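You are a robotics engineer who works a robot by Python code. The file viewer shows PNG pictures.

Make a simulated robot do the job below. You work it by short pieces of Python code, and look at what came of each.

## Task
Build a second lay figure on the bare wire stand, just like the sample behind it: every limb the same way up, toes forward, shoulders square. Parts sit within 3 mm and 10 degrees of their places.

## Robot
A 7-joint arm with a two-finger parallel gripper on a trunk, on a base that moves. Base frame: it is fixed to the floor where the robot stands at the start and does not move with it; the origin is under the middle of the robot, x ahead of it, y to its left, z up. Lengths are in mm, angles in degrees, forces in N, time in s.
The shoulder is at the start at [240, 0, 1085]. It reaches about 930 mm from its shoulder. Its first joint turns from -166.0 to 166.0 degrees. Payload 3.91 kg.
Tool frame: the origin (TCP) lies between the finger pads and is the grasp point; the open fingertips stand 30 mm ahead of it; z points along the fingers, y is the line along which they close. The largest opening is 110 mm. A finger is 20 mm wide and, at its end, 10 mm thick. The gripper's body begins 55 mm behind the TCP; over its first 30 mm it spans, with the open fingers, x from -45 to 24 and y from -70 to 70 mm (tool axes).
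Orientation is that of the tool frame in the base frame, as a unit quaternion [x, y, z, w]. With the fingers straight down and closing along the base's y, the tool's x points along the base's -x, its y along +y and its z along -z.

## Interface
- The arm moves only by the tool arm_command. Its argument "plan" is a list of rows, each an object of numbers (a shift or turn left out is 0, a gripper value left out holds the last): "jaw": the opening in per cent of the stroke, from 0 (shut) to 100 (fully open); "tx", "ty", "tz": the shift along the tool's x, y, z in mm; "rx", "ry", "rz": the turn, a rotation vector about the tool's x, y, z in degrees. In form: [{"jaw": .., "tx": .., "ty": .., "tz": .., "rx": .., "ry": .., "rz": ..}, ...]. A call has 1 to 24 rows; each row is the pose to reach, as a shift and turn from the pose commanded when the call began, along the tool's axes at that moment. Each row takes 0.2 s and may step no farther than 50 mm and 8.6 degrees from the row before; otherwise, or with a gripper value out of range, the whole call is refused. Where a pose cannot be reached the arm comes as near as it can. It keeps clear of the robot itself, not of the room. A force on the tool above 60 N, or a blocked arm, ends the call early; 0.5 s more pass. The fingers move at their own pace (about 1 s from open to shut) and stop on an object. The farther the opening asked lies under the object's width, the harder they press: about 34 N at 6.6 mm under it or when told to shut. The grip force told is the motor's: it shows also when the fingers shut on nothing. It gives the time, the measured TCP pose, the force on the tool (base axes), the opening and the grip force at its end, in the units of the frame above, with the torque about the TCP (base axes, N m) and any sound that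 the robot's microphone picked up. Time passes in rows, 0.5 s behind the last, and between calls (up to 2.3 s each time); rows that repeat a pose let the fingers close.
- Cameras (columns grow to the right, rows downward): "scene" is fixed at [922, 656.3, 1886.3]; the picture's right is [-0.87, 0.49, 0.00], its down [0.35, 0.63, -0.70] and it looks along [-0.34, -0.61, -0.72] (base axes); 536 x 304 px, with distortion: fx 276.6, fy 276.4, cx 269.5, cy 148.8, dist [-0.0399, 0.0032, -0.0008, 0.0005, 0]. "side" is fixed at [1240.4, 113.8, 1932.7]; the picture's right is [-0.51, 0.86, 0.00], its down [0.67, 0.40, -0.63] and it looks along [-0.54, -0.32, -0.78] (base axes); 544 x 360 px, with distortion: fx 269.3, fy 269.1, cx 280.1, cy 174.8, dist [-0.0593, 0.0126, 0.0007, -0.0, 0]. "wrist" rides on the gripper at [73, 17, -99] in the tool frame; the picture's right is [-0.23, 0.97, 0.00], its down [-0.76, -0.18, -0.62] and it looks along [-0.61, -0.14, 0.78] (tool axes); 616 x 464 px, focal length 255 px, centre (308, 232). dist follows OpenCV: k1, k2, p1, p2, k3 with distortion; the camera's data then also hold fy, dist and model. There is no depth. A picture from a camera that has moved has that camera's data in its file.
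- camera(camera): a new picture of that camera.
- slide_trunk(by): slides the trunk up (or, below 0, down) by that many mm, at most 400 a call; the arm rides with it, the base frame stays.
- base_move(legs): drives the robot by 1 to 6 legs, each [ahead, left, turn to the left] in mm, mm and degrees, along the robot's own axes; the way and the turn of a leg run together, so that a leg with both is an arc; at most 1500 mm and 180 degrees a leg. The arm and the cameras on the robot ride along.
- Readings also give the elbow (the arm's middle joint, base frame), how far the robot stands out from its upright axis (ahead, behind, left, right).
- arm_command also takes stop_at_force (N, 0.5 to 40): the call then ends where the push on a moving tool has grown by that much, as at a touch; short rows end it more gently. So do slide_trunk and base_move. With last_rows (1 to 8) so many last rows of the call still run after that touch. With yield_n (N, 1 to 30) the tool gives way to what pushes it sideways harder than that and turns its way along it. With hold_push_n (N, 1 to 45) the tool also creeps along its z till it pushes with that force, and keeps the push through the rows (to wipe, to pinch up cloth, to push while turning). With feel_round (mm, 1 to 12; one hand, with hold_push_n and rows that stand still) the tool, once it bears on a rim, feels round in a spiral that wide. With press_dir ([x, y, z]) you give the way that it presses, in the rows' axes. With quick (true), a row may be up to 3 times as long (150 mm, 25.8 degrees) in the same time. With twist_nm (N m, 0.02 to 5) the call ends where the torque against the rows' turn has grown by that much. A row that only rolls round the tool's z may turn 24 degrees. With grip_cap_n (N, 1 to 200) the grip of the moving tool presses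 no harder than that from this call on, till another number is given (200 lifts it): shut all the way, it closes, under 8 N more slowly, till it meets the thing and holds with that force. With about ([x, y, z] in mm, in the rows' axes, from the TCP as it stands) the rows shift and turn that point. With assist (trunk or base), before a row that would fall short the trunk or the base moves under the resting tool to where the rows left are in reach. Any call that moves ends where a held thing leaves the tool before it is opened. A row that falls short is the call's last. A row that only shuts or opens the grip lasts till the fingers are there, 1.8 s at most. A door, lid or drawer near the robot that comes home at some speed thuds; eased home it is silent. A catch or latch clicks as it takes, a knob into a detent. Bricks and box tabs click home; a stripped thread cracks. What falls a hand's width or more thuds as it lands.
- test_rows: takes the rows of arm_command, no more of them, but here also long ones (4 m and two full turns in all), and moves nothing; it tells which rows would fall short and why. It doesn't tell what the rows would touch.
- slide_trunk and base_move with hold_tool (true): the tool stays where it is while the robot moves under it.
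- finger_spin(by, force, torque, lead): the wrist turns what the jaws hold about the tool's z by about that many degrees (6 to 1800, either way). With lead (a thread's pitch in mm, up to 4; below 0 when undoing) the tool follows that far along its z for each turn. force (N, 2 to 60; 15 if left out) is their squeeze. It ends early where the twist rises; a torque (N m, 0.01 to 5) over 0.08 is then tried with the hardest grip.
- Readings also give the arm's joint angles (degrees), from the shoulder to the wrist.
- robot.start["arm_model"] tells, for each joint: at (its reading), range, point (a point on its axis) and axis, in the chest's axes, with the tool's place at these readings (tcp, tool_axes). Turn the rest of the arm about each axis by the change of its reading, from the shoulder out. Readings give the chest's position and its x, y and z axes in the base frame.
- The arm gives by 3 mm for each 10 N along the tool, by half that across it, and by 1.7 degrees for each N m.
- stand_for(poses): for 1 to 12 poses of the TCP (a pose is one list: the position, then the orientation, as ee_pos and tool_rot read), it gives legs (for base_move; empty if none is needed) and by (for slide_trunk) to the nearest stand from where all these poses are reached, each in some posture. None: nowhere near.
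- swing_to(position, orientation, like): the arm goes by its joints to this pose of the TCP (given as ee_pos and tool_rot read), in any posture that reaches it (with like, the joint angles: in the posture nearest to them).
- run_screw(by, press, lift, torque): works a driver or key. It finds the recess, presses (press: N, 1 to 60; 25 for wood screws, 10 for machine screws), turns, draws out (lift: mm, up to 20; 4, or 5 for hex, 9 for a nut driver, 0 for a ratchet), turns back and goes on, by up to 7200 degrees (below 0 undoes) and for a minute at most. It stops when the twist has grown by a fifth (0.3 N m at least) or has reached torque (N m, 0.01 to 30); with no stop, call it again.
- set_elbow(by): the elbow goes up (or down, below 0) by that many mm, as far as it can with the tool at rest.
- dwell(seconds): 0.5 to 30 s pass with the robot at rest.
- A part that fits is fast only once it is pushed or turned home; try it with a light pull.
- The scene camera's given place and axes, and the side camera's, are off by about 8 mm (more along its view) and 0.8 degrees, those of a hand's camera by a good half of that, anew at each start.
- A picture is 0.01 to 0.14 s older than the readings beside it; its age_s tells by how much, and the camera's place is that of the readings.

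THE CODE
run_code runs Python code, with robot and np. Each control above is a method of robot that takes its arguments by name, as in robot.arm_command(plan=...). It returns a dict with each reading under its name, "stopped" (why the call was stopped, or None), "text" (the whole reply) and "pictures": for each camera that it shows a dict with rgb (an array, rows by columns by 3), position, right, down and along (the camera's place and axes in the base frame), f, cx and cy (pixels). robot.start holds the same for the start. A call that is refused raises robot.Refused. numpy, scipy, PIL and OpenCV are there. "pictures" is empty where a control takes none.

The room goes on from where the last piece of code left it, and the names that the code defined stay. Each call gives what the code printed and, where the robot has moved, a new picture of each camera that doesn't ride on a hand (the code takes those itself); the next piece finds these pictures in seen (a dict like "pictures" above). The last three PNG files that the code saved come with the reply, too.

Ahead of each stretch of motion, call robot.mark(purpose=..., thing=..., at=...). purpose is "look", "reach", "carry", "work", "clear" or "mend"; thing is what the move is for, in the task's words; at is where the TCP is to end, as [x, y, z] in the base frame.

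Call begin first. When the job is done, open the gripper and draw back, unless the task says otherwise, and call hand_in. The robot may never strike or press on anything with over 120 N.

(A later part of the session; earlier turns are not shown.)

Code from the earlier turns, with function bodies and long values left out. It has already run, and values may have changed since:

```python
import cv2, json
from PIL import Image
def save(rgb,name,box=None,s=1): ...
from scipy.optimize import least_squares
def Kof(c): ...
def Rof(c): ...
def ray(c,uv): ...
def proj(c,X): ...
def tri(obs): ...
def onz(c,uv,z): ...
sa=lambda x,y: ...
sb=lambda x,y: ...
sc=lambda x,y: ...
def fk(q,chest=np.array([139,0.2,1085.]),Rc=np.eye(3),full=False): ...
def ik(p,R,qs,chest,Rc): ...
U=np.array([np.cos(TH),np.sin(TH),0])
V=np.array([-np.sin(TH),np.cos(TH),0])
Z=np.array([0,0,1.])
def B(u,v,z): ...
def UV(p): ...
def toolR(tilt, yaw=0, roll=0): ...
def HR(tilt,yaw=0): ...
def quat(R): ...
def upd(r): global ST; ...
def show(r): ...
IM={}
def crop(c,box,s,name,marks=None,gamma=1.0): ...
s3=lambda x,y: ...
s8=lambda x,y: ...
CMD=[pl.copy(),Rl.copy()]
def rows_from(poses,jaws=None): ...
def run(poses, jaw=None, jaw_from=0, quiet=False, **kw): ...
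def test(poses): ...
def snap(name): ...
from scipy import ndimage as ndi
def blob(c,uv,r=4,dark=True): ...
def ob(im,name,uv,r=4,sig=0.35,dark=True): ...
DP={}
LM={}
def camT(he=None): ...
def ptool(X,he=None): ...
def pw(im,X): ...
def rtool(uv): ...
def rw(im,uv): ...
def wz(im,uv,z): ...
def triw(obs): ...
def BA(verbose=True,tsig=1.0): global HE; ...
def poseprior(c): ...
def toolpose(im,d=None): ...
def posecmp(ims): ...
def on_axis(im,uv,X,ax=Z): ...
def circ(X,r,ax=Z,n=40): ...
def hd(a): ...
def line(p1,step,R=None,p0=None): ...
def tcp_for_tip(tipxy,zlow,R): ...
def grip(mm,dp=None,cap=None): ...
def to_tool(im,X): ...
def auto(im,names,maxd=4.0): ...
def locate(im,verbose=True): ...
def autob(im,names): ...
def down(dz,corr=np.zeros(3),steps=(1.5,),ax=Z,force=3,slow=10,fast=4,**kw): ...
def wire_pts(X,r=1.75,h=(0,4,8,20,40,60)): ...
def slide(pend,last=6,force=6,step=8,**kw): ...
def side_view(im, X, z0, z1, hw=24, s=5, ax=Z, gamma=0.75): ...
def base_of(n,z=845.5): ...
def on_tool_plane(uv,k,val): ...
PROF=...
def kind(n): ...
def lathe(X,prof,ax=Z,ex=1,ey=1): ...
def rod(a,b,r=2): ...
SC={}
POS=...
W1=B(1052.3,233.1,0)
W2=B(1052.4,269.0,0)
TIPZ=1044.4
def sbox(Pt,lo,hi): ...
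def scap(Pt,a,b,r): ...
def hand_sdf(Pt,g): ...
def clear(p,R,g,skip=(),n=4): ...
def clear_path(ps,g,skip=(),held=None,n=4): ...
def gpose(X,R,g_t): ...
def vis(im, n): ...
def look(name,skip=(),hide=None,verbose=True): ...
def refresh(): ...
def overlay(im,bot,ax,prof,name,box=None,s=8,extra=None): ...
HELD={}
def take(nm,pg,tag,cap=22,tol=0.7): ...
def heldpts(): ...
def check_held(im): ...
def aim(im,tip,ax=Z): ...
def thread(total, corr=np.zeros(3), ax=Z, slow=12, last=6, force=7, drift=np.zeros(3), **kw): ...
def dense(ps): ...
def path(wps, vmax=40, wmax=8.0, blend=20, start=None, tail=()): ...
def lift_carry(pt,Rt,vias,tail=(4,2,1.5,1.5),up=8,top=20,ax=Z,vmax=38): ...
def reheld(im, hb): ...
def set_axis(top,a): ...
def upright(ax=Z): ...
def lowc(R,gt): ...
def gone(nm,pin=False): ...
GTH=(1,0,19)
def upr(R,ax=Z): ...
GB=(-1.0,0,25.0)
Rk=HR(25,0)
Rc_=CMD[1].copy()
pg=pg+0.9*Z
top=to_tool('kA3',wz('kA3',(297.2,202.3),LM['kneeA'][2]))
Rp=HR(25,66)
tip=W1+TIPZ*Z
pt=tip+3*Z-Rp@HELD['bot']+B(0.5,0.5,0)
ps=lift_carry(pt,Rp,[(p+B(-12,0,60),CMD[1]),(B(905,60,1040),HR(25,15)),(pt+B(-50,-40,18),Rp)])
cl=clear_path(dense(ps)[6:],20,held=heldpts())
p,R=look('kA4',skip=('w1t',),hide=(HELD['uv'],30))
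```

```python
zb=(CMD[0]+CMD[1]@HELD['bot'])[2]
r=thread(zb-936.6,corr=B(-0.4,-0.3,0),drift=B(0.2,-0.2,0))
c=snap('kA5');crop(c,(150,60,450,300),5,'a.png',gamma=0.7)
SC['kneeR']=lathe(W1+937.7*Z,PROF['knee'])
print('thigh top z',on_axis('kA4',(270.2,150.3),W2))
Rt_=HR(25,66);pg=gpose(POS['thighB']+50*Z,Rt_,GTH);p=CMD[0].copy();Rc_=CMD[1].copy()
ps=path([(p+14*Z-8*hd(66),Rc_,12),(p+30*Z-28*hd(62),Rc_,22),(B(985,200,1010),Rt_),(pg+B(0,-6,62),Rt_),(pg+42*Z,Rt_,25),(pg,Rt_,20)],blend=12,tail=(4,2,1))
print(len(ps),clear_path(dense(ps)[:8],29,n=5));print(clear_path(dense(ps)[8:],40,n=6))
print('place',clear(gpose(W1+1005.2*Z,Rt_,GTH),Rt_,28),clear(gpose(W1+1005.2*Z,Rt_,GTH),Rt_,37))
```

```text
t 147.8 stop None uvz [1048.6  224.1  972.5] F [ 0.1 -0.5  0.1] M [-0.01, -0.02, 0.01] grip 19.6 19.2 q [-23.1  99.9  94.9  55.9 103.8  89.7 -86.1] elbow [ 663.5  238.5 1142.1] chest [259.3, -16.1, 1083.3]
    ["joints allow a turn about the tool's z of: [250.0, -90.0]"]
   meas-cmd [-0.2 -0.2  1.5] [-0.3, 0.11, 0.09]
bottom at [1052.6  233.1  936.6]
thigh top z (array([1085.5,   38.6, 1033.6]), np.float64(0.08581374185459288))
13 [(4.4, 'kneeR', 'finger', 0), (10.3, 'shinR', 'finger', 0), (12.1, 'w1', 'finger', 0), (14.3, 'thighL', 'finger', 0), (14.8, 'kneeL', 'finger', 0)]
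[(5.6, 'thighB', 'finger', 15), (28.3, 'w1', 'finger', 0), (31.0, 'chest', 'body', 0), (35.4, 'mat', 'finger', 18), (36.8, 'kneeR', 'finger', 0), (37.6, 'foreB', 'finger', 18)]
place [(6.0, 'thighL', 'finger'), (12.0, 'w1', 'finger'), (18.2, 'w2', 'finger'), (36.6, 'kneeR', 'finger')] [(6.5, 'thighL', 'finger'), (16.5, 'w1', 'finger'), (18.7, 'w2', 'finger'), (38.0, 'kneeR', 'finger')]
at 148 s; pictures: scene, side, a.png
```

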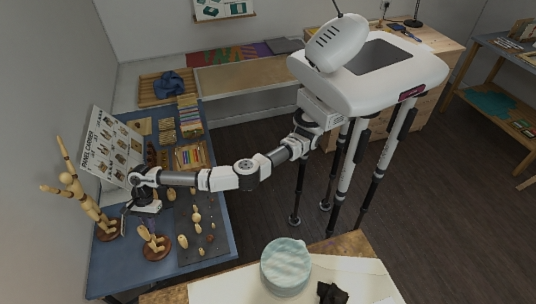

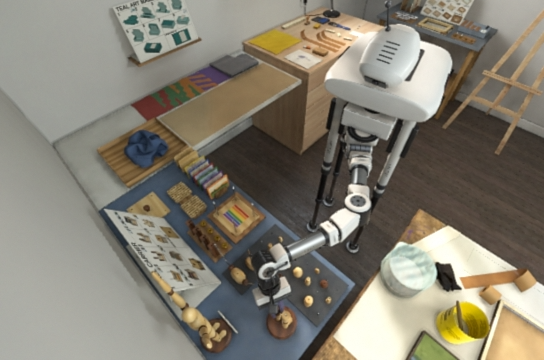

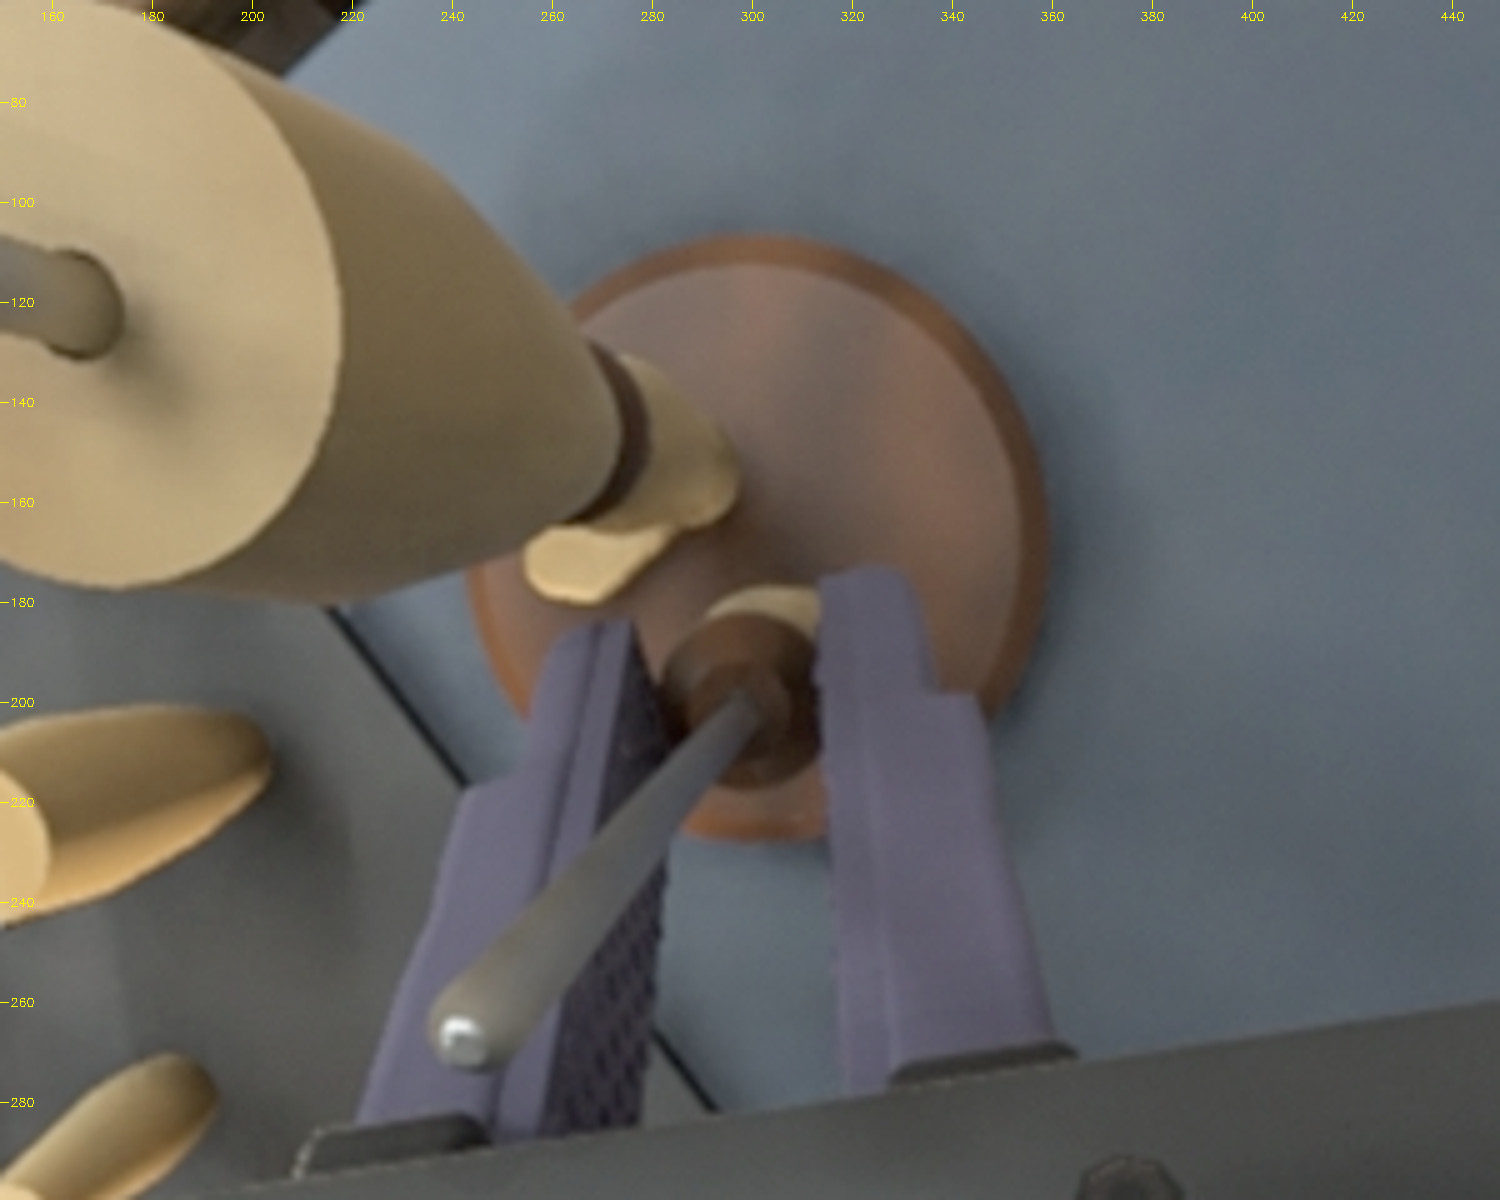

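```python
robot.mark(purpose='clear',thing='right knee ball',at=(p+30*Z-28*hd(62)).tolist())
grip(31)
robot.mark(purpose='reach',thing='right thigh',at=pg.tolist())
run(ps,jaw=41,jaw_from=4)
take('thighB',pg,'tB',tol=0.6)
top,a=reheld('tB3',50);set_axis(top,a);print(HELD['bot'])
```

```text
t 148.5 stop None uvz [1048.4  224.   972.4] F [ 0.6 -0.7  0.5] M [0.01, 0.0, -0.02] grip 31.3 0.1 q [-23.1 100.   95.1  56.3 104.1  89.7 -86.4] elbow [ 665.9  237.6 1143.6] chest [259.3, -16.1, 1083.3]
    ['mean force: [0.13, -0.19, -0.03]', "joints allow a turn about the tool's z of: [250.0, -90.0]"]
t 151.4 stop None uvz [940.  273.9 913.9] F [-1.   0.6 -0.5] M [0.03, -0.03, -0.01] grip 41.3 0.0 q [-45.1  97.2  95.4  88.1 107.5  88.  -97.6] elbow [ 574.5  344.  1125.6] chest [259.6, -15.0, 1083.8]
    ["joints allow a turn about the tool's z of: [270.0, -90.0]"]
   meas-cmd [0.8 0.9 1.6] [0.17, -0.03, 0.02]
tB2 true-cmd [1.08, 0.63, 1.52] rot [0.15, 0.01, 0.02] {'thighB': 0.3, 'waist': 0.2, 'foreB': 0.4}
err [-1.1 -0.6 -1.5] across -0.73
t 152.7 stop None uvz [938.  273.6 913.3] F [-0.3 -0.2  0.3] M [0.02, -0.03, 0.02] grip 27.5 19.5 q [-45.3  97.3  95.4  88.3 107.5  88.  -97.6] elbow [ 574.5  344.  1125.6] chest [259.7, -15.0, 1083.8]
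    ["joints allow a turn about the tool's z of: [270.0, -90.0]"]
tB3 true-cmd [0.04, 0.69, 0.68] rot [0.06, -0.05, 0.03] {'waist': 0.2, 'foreB': 0.1}
top before [11.26, 0.97, -4.49] after [11.3, -0.63, -4.47] bottom [-20.91, -0.64, 64.36]
held bore moved px [0.0, -0.0]
top [11.3, -0.63, -4.47] lean deg [0.09, -1.13, 0.06]
[-21.    0.9  64.3]
at 153 s; pictures: scene, side, a.png
```

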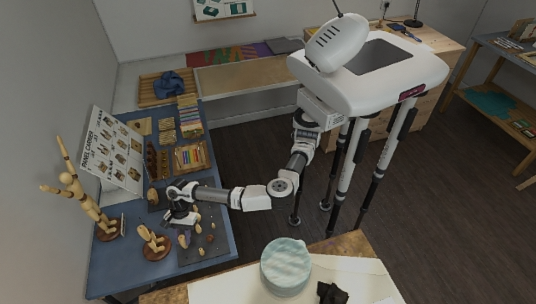

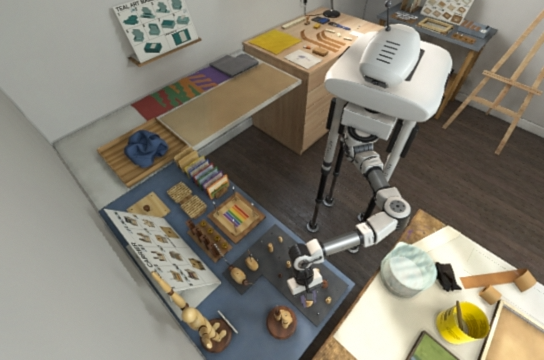

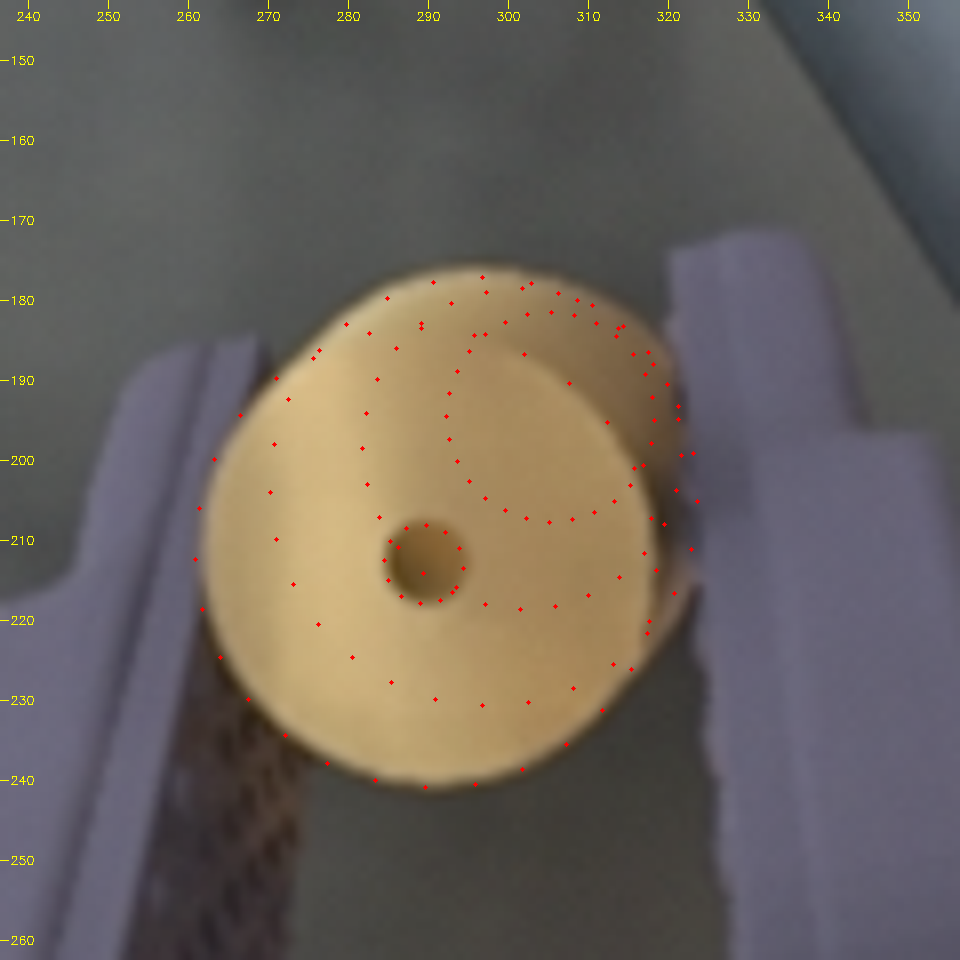

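```python
top=to_tool('tB3',wz('tB3',(289.8,212.5),LM['thighB'][2]));a=top-HELD['bul'];a/=np.linalg.norm(a);set_axis(top,a);print(top,HELD['bot'])
gone('thighB',True)
Rp=upr(Rt_)
tip=W1+TIPZ*Z;pt=tip+3*Z-Rp@HELD['bot']+B(0.1,0.2,0);p=CMD[0].copy()
ps=lift_carry(pt,Rp,[(p+100*Z,CMD[1]),(pt+B(-55,8,18),Rp)])
cl=clear_path(dense(ps)[6:],28,held=heldpts());print(len(ps),cl);test(ps)
robot.mark(purpose='carry',thing='right thigh onto the right leg wire',at=(W1+955.2*Z-Rp@HELD['bot']).tolist())
run(ps)
p,R=look('tB4',skip=('w1t',),hide=(HELD['uv'],40));top,a=reheld('tB4',50);set_axis(top,a);lat,al=aim('tB4',tip)
overlay('tB4',HELD['bot'],HELD['ax'],PROF['thigh'],'a.png',box=(220,120,380,250),s=8,extra=pw('tB4',circ(LM['w2c'],2.0,n=12)))
```

```text
[11.5 -0.4 -4.4] [-21.4   0.4  64.1]
16 [(7.9, 'w1', 'held', 32), (21.1, 'thighL', 'held', 32), (24.4, 'w2', 'held', 32), (41.9, 'pin_thighB', 'held', 0)]
every row is in reach
t 156.1 stop None uvz [1049.4  225.6 1117. ] F [ 0.2  0.2 -0.2] M [0.02, 0.02, 0.0] grip 27.4 20.1 q [-15.7 110.   92.2  39.6 101.   98.6 -73.7] elbow [ 669.   190.  1203.8] chest [259.7, -15.0, 1083.8]
    ["joints allow a turn about the tool's z of: [240.0, -100.0]"]
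   meas-cmd [0.2 0.2 2.5] [0.04, 0.14, -0.13]
tB4 true-cmd [0.22, 0.17, 2.21] rot [0.06, 0.14, -0.08] {'elbowB': 0.2, 'waist': 0.1, 'foreB': 0.2, 'w2t': 0.2}
held bore moved px [0.06, 0.16]
top [11.44, -0.4, -4.41] lean deg [0.4, -0.64, 0.19]
tip - bottom: lateral [-0.2, -0.54, 0.0] along -5.2 axis [0.2, -0.3, 100.0]
at 156 s; pictures: scene, side, a.png
```

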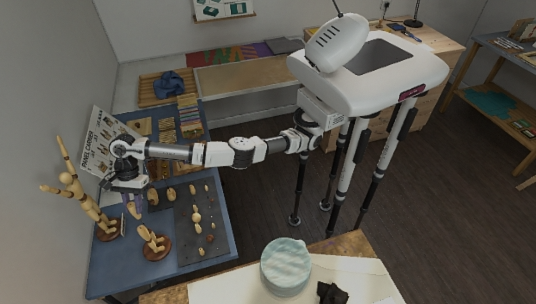

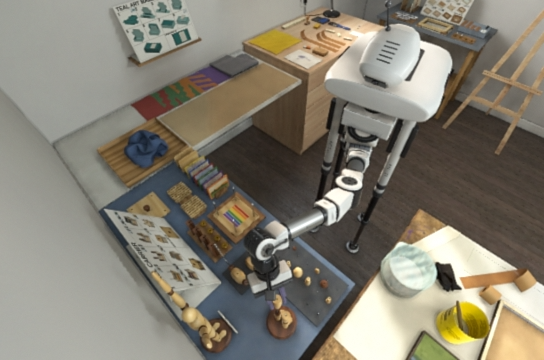

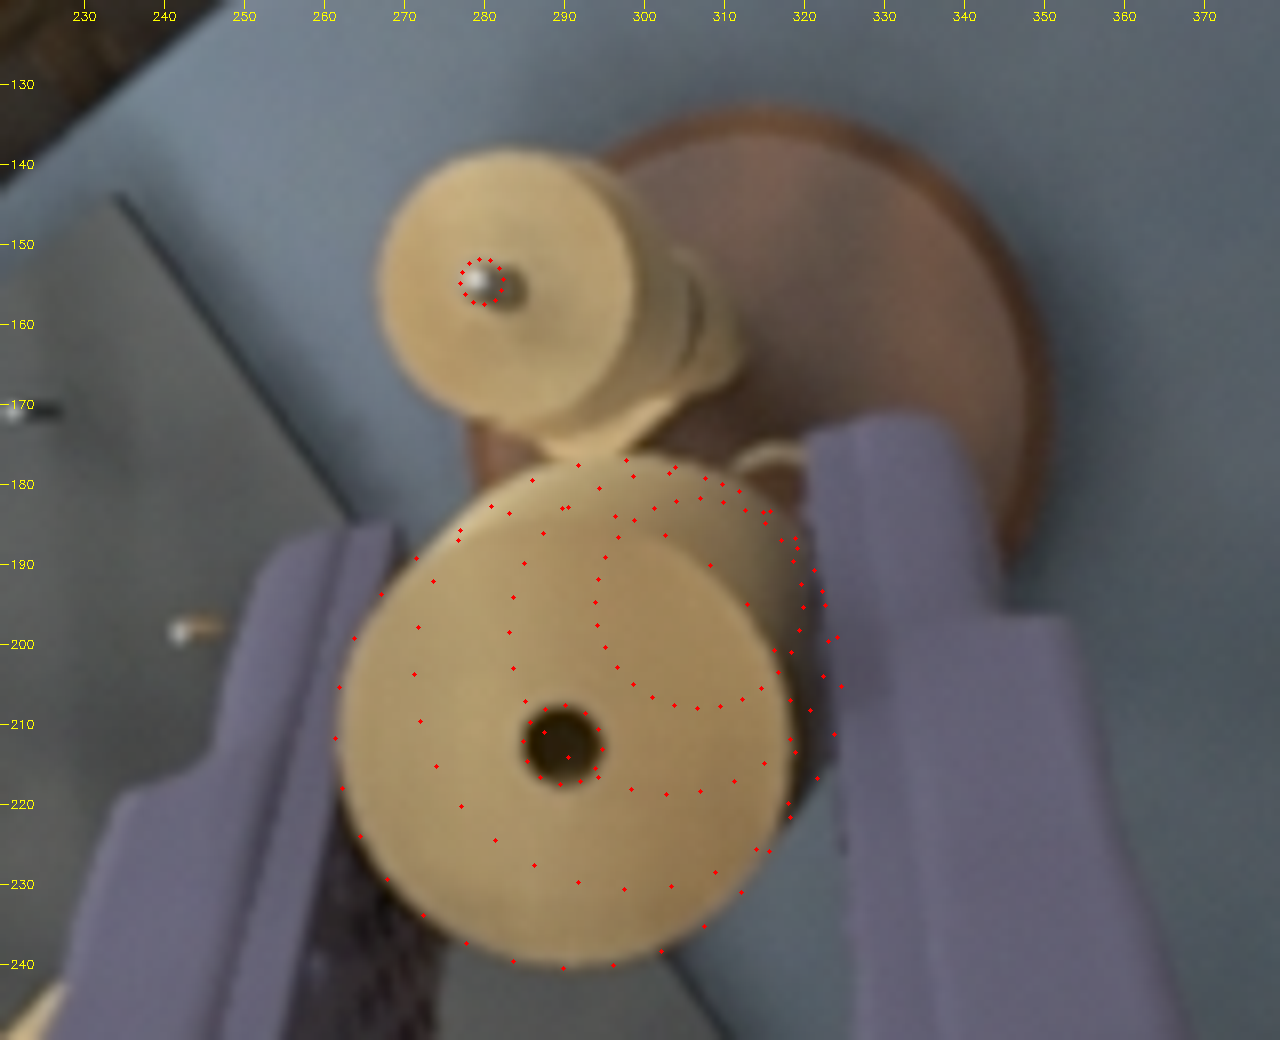

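```python
zb=(CMD[0]+CMD[1]@HELD['bot'])[2]
r=thread(zb-953.6,corr=B(-0.2,-0.4,0),drift=B(0.2,-0.2,0))
c=snap('tB5');crop(c,(150,60,450,300),4,'a.png',gamma=0.7)
SC['thighR']=lathe(W1+955.2*Z,PROF['thigh'])
def top_view(im,X,hw=45,s=6,gamma=0.75,e1=U,e2=V):
    aa,bb=np.mgrid[hw:-hw:-1/s,hw:-hw:-1/s]
    Pn=X+aa[...,None]*e1+bb[...,None]*e2
    uv=pw(im,Pn.reshape(-1,3)).reshape(aa.shape+(2,)).astype(np.float32)
    out=cv2.remap(IM[im]['rgb'],uv[...,0],uv[...,1],cv2.INTER_CUBIC)
    out=(255*(out/255.)**gamma).astype(np.uint8).copy()
    for a_ in range(-hw//10*10,hw,10):
        for b_ in range(-hw//10*10,hw,10):
            if abs(a_)<hw and abs(b_)<hw: cv2.circle(out,(int((hw-b_)*s),int((hw-a_)*s)),1,(0,255,255) if (a_ and b_) else (255,0,0),-1)
    cv2.putText(out,im,(5,15),0,0.5,(255,255,0),1)
    return out
ims=['look1','fA1','sA2','kA2','tA2','fA6']
Image.fromarray(np.vstack([np.hstack([top_view(i,LM['pelvw']) for i in ims[:3]]),np.hstack([top_view(i,LM['pelvw']) for i in ims[3:]])])).save('b.png')
Image.fromarray(np.hstack([side_view(i,base_of('pelvw'),-25,60,hw=42,s=5) for i in ('W0','fA6','fB10','look1')])).save('c.png')
```

```text
t 161.7 stop None uvz [1049.4  225.8 1022.4] F [ 0.3 -0.7  1.5] M [0.01, -0.01, -0.02] grip 27.4 20.2 q [-21.2 103.6  94.   52.  102.5  93.1 -82.5] elbow [ 662.4  225.3 1165. ] chest [259.4, -15.0, 1083.9]
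    ["joints allow a turn about the tool's z of: [250.0, -90.0]"]
   meas-cmd [0.1 1.  1.7] [-0.06, 0.09, -0.15]
bottom at [1052.4  232.8  953.6]
at 162 s; pictures: scene, side, a.png, b.png, c.png
```

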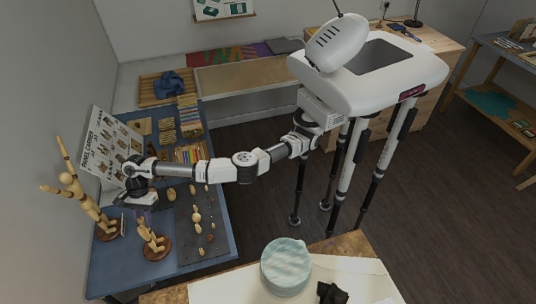

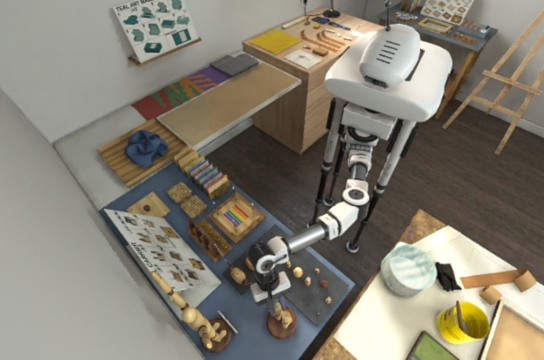

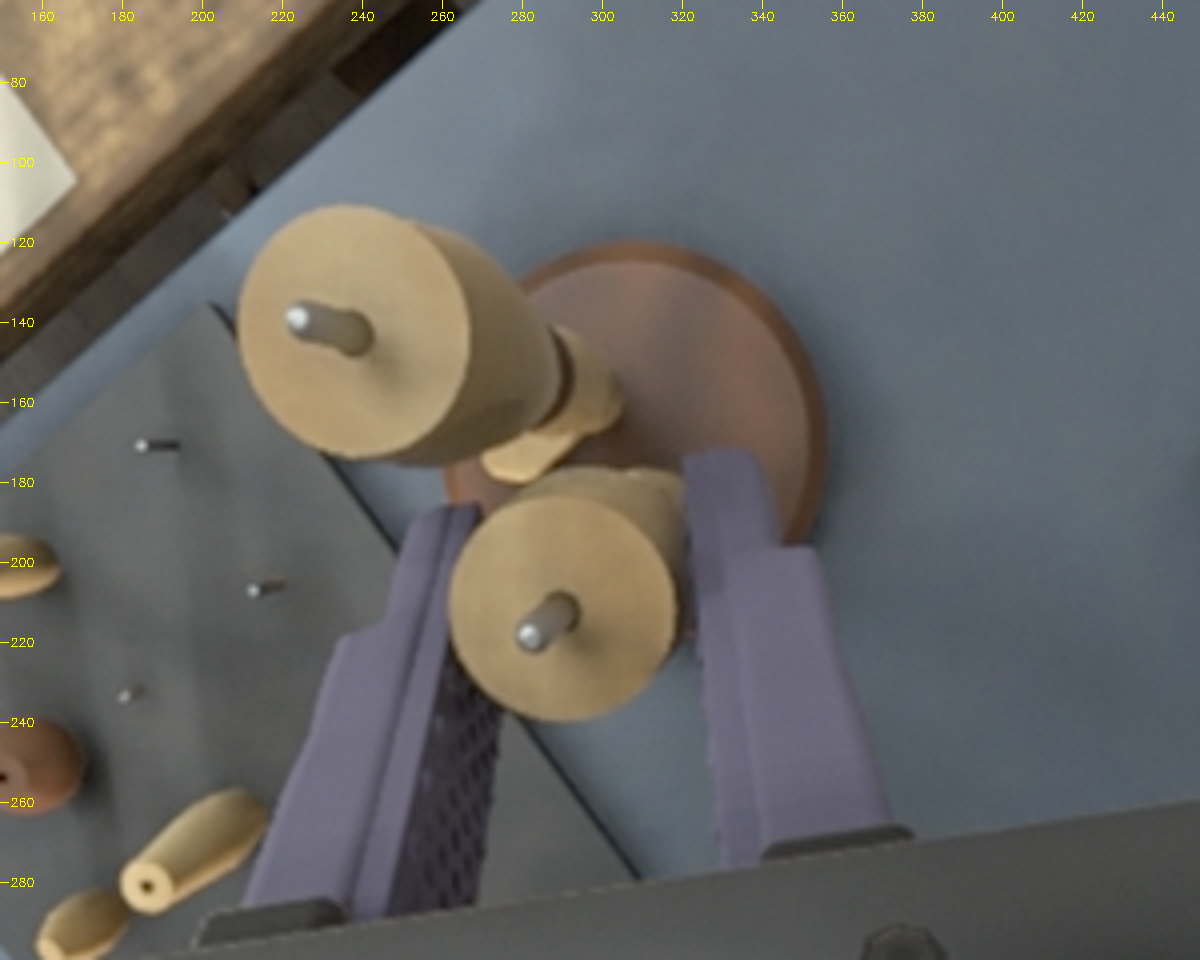

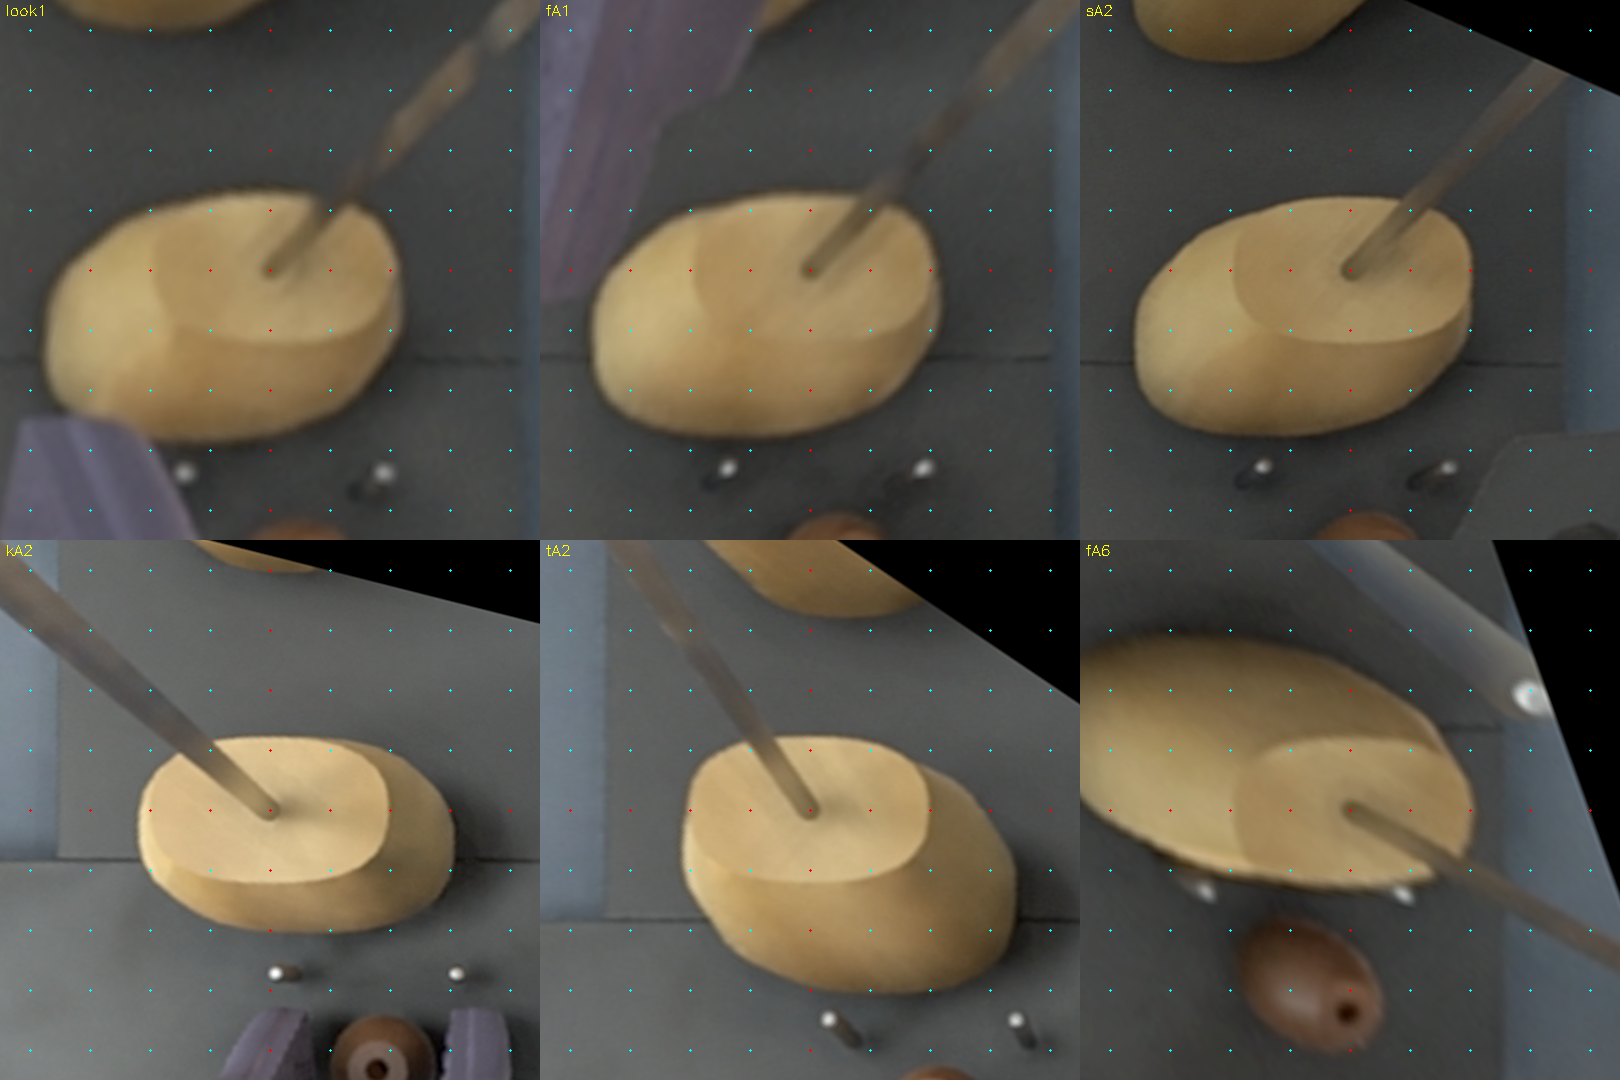

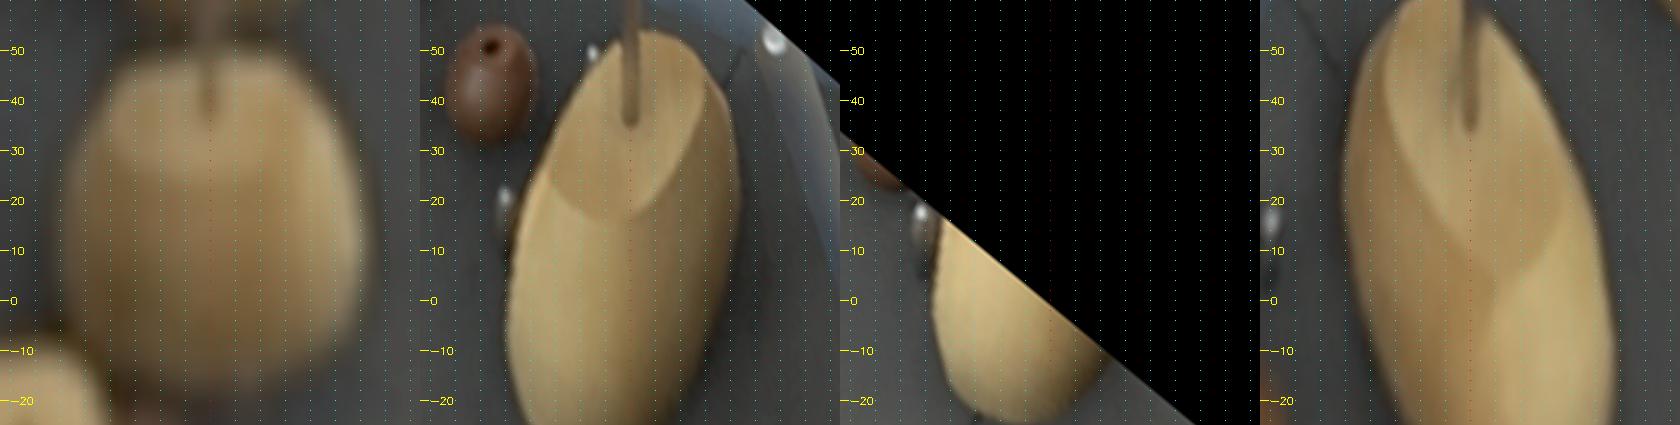

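```python
def fit_face(sample,a0,b0,n0=2.5,free=True,skip=None,show=None):
    # sample(a,b)->rgb at plane coords (a: short axis, b: long axis); maximises edge strength along a superellipse
    t=np.linspace(0,2*np.pi,120,endpoint=False)
    def curve(x):
        ca,cb,yaw,A,Bb,n=x;c_,s_=np.cos(t),np.sin(t);r_=(np.abs(c_/A)**n+np.abs(s_/Bb)**n)**(-1/n)
        y=np.radians(yaw);Rm=np.array([[np.cos(y),-np.sin(y)],[np.sin(y),np.cos(y)]])
        return np.stack([r_*c_,r_*s_],1)@Rm.T+[ca,cb]
    x=np.array([0,0,0,a0,b0,n0],float)
    for it,wd in enumerate((2.0,1.2,0.9)):
        Pc=curve(x);T=np.roll(Pc,-1,0)-np.roll(Pc,1,0);N=np.stack([T[:,1],-T[:,0]],1);N/=np.linalg.norm(N,axis=1)[:,None]
        ds=np.arange(-wd,wd+.01,0.05)
        Q=Pc[:,None]+ds[None,:,None]*N[:,None]
        g=np.linalg.norm(sample(Q+.3*N[:,None])-sample(Q-.3*N[:,None]),axis=-1)
        k=g.argmax(1);st=g.max(1);E=Q[np.arange(len(t)),k];okk=(st>5)&(k>0)&(k<len(ds)-1)
        def f(z):
            zz=z if free else np.r_[z,x[3:]]
            return (((curve(zz)-E)*N).sum(1))[okk]
        r=least_squares(f,x if free else x[:3],loss='cauchy',f_scale=0.15)
        x=r.x if free else np.r_[r.x,x[3:]]
    return x,float(np.median(np.abs(r.fun))),int(okk.sum())
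def plane_sampler(im,X,e1=U,e2=V,tool=False):
    img=IM[im]['rgb'].astype(np.float32)
    def sm(Q):
        Pn=X+Q[...,:1]*e1+Q[...,1:]*e2
        uv=(ptool(Pn.reshape(-1,3)) if tool else pw(im,Pn.reshape(-1,3))).reshape(Q.shape).astype(np.float32)
        return np.stack([ndi.map_coordinates(img[...,k],[uv[...,1],uv[...,0]],order=3,mode='nearest') for k in range(3)],-1)
    return sm
for im in('kA2','kA3','tA2','tA3','sA2','sA3','fA6'):
    x,e,n=fit_face(plane_sampler(im,LM['pelvw']),12.2,19.5);print(im,x.round(2).tolist(),round(e,2),n)
print(UV(LM['pelvw']),UV(LM['pelvtip']),UV(LM['w1t']),UV(LM['w2t']),UV(LM['w1b']),UV(LM['w2b']))
```

```text
kA2 [0.08, 0.26, -0.42, 12.13, 19.91, 2.56] 0.05 113
kA3 [0.24, 0.08, -0.31, 12.16, 19.96, 2.56] 0.05 113
tA2 [0.16, 0.29, -0.42, 12.11, 19.99, 2.52] 0.05 115
tA3 [0.17, 0.27, -0.49, 12.12, 19.97, 2.54] 0.05 116
sA2 [0.07, -0.26, -0.45, 12.11, 19.85, 2.55] 0.04 112
sA3 [0.12, -0.26, -0.37, 12.11, 19.88, 2.55] 0.05 111
fA6 [-0.28, -0.3, 0.22, 12.27, 19.86, 2.67] 0.1 111
[978.2  18.8 881.5] [978.2  19.1 993.7] [1052.2  233.4 1045.1] [1052.3  269.4 1045. ] [1052.8  232.6  856.2] [1052.8  268.5  856.2]
at 162 s; pictures: none, as the robot has not moved
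```

```python
PEL=[(0,28),(11,30.7),(24,27.5),(36,20)]
SC['pelvis']=np.vstack([lathe(base_of('pelvw'),PEL,ex=.6),rod(LM['pelvw'],LM['pelvtip'])])
Rv=HR(25,-0.4);GP=(0,0,23.5);pg=gpose(base_of('pelvw')+13*Z+B(0.1,0,0),Rv,GP);p=CMD[0].copy();Rc_=CMD[1].copy()
print('low corner z',pg[2]+min((Rv@np.array([x,0,30.]))[2] for x in(-10,10)),clear(pg,Rv,74,n=6))
ps=path([(p+10*Z-12*hd(66),Rc_,12),(p+30*Z-45*hd(55),Rc_,24),(B(930,110,1030),HR(25,20)),(pg+B(-42,0,85),Rv),(pg+B(-6,0,45),Rv,26),(pg,Rv,16)],blend=14,tail=(4,2,1))
print(len(ps),clear_path(dense(ps)[:8],38,n=5));cl=clear_path(dense(ps)[8:],74,n=7);print(cl)
```

```text
low corner z 848.3828167668548 [(3.4, 'mat', 'finger'), (6.6, 'pelvis', 'finger'), (14.3, 'pin8', 'finger'), (18.8, 'upperA', 'body'), (33.1, 'pin7', 'finger'), (50.8, 'chest', 'finger')]
20 [(4.2, 'thighR', 'finger', 0), (10.8, 'thighL', 'finger', 0), (16.2, 'w1', 'finger', 1), (23.2, 'w2', 'finger', 0), (32.4, 'chest', 'finger', 6)]
[(3.4, 'mat', 'finger', 32), (6.6, 'pelvis', 'finger', 30), (14.3, 'pin8', 'finger', 32), (17.7, 'chest', 'finger', 0), (18.8, 'upperA', 'body', 32), (33.1, 'pin7', 'finger', 32), (60.3, 'pin_thighA', 'body', 32)]
at 162 s; pictures: none, as the robot has not moved
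```

```python
robot.mark(purpose='clear',thing='right thigh',at=(p+30*Z-45*hd(55)).tolist())
grip(39)
robot.mark(purpose='reach',thing='pelvis',at=pg.tolist())
run(ps,jaw=74,jaw_from=8)
p,R=look('pv2',skip=('pelvtip',))
for n in('pinP1','pinP2'): print(n,pw('pv2',LM[n]))
x,e,n=fit_face(plane_sampler('pv2',LM['pelvw']),12.13,19.93,2.55,False);print(x.round(2).tolist(),e,n)
Xc=LM['pelvw']+x[0]*U+x[1]*V;print('centre in tool',(Xc-p)@R)
crop(IM['pv2'],(0,0,616,330),3,'a.png',gamma=0.8)
```

```text
t 162.7 stop None uvz [1049.7  224.1 1021.5] F [-0.1 -0.4 -0.5] M [-0.01, -0.06, 0.01] grip 38.6 0.0 q [-21.3 103.5  94.   52.2 102.5  93.  -82.7] elbow [ 666.3  227.4 1165.4] chest [259.7, -15.0, 1083.8]
    ['mean force: [0.39, -0.23, 1.08]', "joints allow a turn about the tool's z of: [250.0, -90.0]"]
t 167.0 stop None uvz [968.8  19.1 879.8] F [-0.2 -0.1 -0.6] M [-0.02, 0.0, 0.03] grip 73.5 0.1 q [-31.5  92.1  94.3  97.1 109.3  71.  -57.2] elbow [ 635.9  286.4 1093.1] chest [260.4, -15.9, 1082.9]
    ["joints allow a turn about the tool's z of: [230.0, -150.0]"]
   meas-cmd [0.4 0.3 0. ] [-0.13, 0.16, 0.09]
no landmarks
pinP1 [299.4 247.3]
pinP2 [361.9 236.1]
[0.91, 0.37, 0.02, 12.13, 19.93, 2.55] 0.05839809728958162 98
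centre in tool [10.1 -0.1  2.7]
at 167 s; pictures: scene, side, a.png
```

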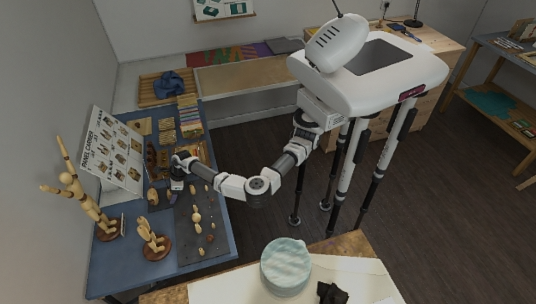

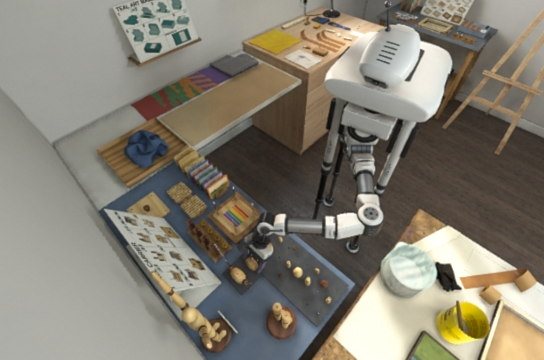

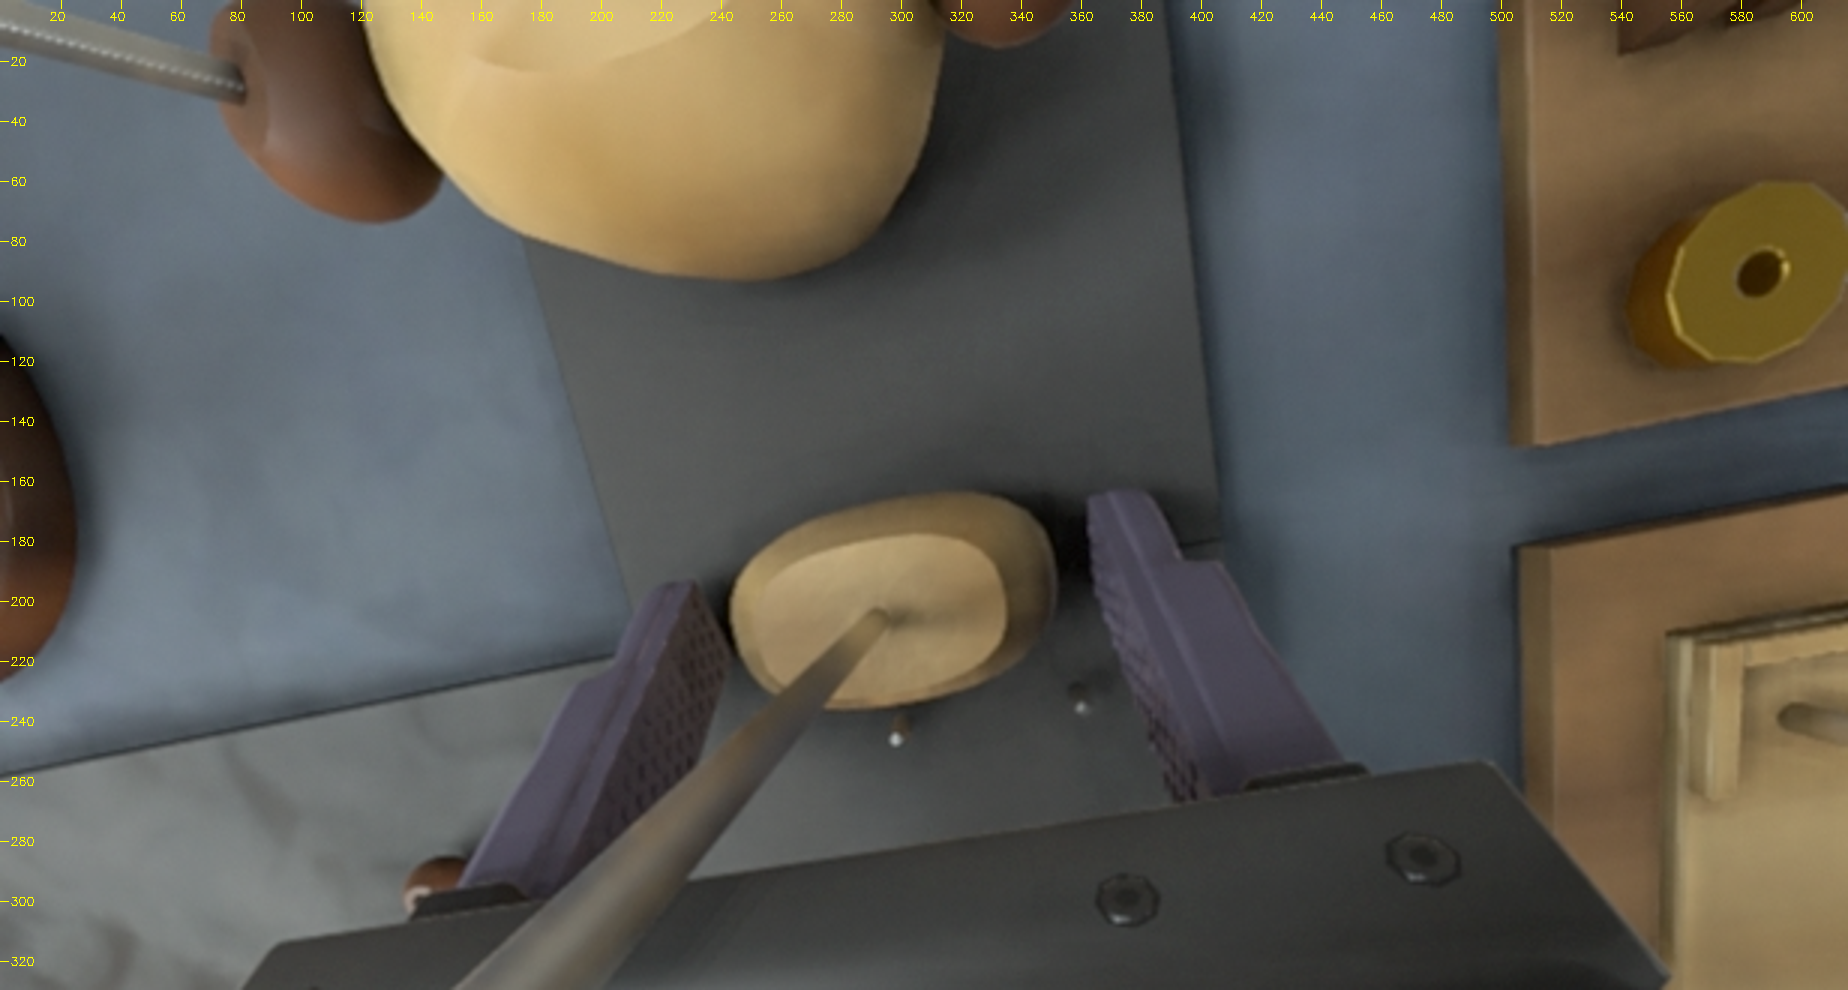

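```python
grip(0,cap=28)
c=snap('pv3');DP['pv3']=np.zeros(6);IM['pv3']['pp'],IM['pv3']['pR']=toolpose('pv2')
p,R=toolpose('pv3')
def face_in_hand(im,top,ax,dims):
    e2=np.array([0,-1.,0]);e2-=ax*(e2@ax);e2/=np.linalg.norm(e2);e1=np.cross(e2,ax)
    x,e,n=fit_face(plane_sampler(im,top,e1,e2,True),*dims,False)
    y=np.radians(x[2]);print(im,'face fit',x[:3].round(2).tolist(),round(e,2),n)
    return top+x[0]*e1+x[1]*e2,np.cos(y)*e2-np.sin(y)*e1
ax=R.T@Z;top,lng=face_in_hand('pv3',(Xc-p)@R,ax,(12.13,19.93,2.55))
HELD.clear();HELD.update(nm='pelvis',top=top,ax=ax,bot=top-ax*36,H=36,lng=lng,uv=ptool(top))
print(top,HELD['bot'],lng*100)
def wire_marks(top,ax,hs,r=2): return np.vstack([ptool(circ(top+ax*h,r,ax,10)) for h in hs])
crop(c,(60,140,420,464),4,'a.png',gamma=0.8,marks=wire_marks(top,ax,(0,30,50,70,80,90)))
```

```text
t 168.2 stop None uvz [968.8  19.  879.7] F [0.5 0.4 0.1] M [-0.03, -0.01, -0.01] grip 58.1 26.6 q [-31.5  92.1  94.3  97.1 109.3  70.9 -57.2] elbow [ 637.6  284.3 1094.2] chest [260.5, -16.0, 1082.9]
    ['mean force: [0.21, 0.08, 0.17]', "joints allow a turn about the tool's z of: [230.0, -150.0]"]
pv3 face fit [-0.28, 0.06, 0.15] 0.05 99
[ 9.8 -0.1  2.6] [-5.4 -0.2 35.2] [  -0.2 -100.    -0.2]
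at 168 s; pictures: scene, side, a.png
```

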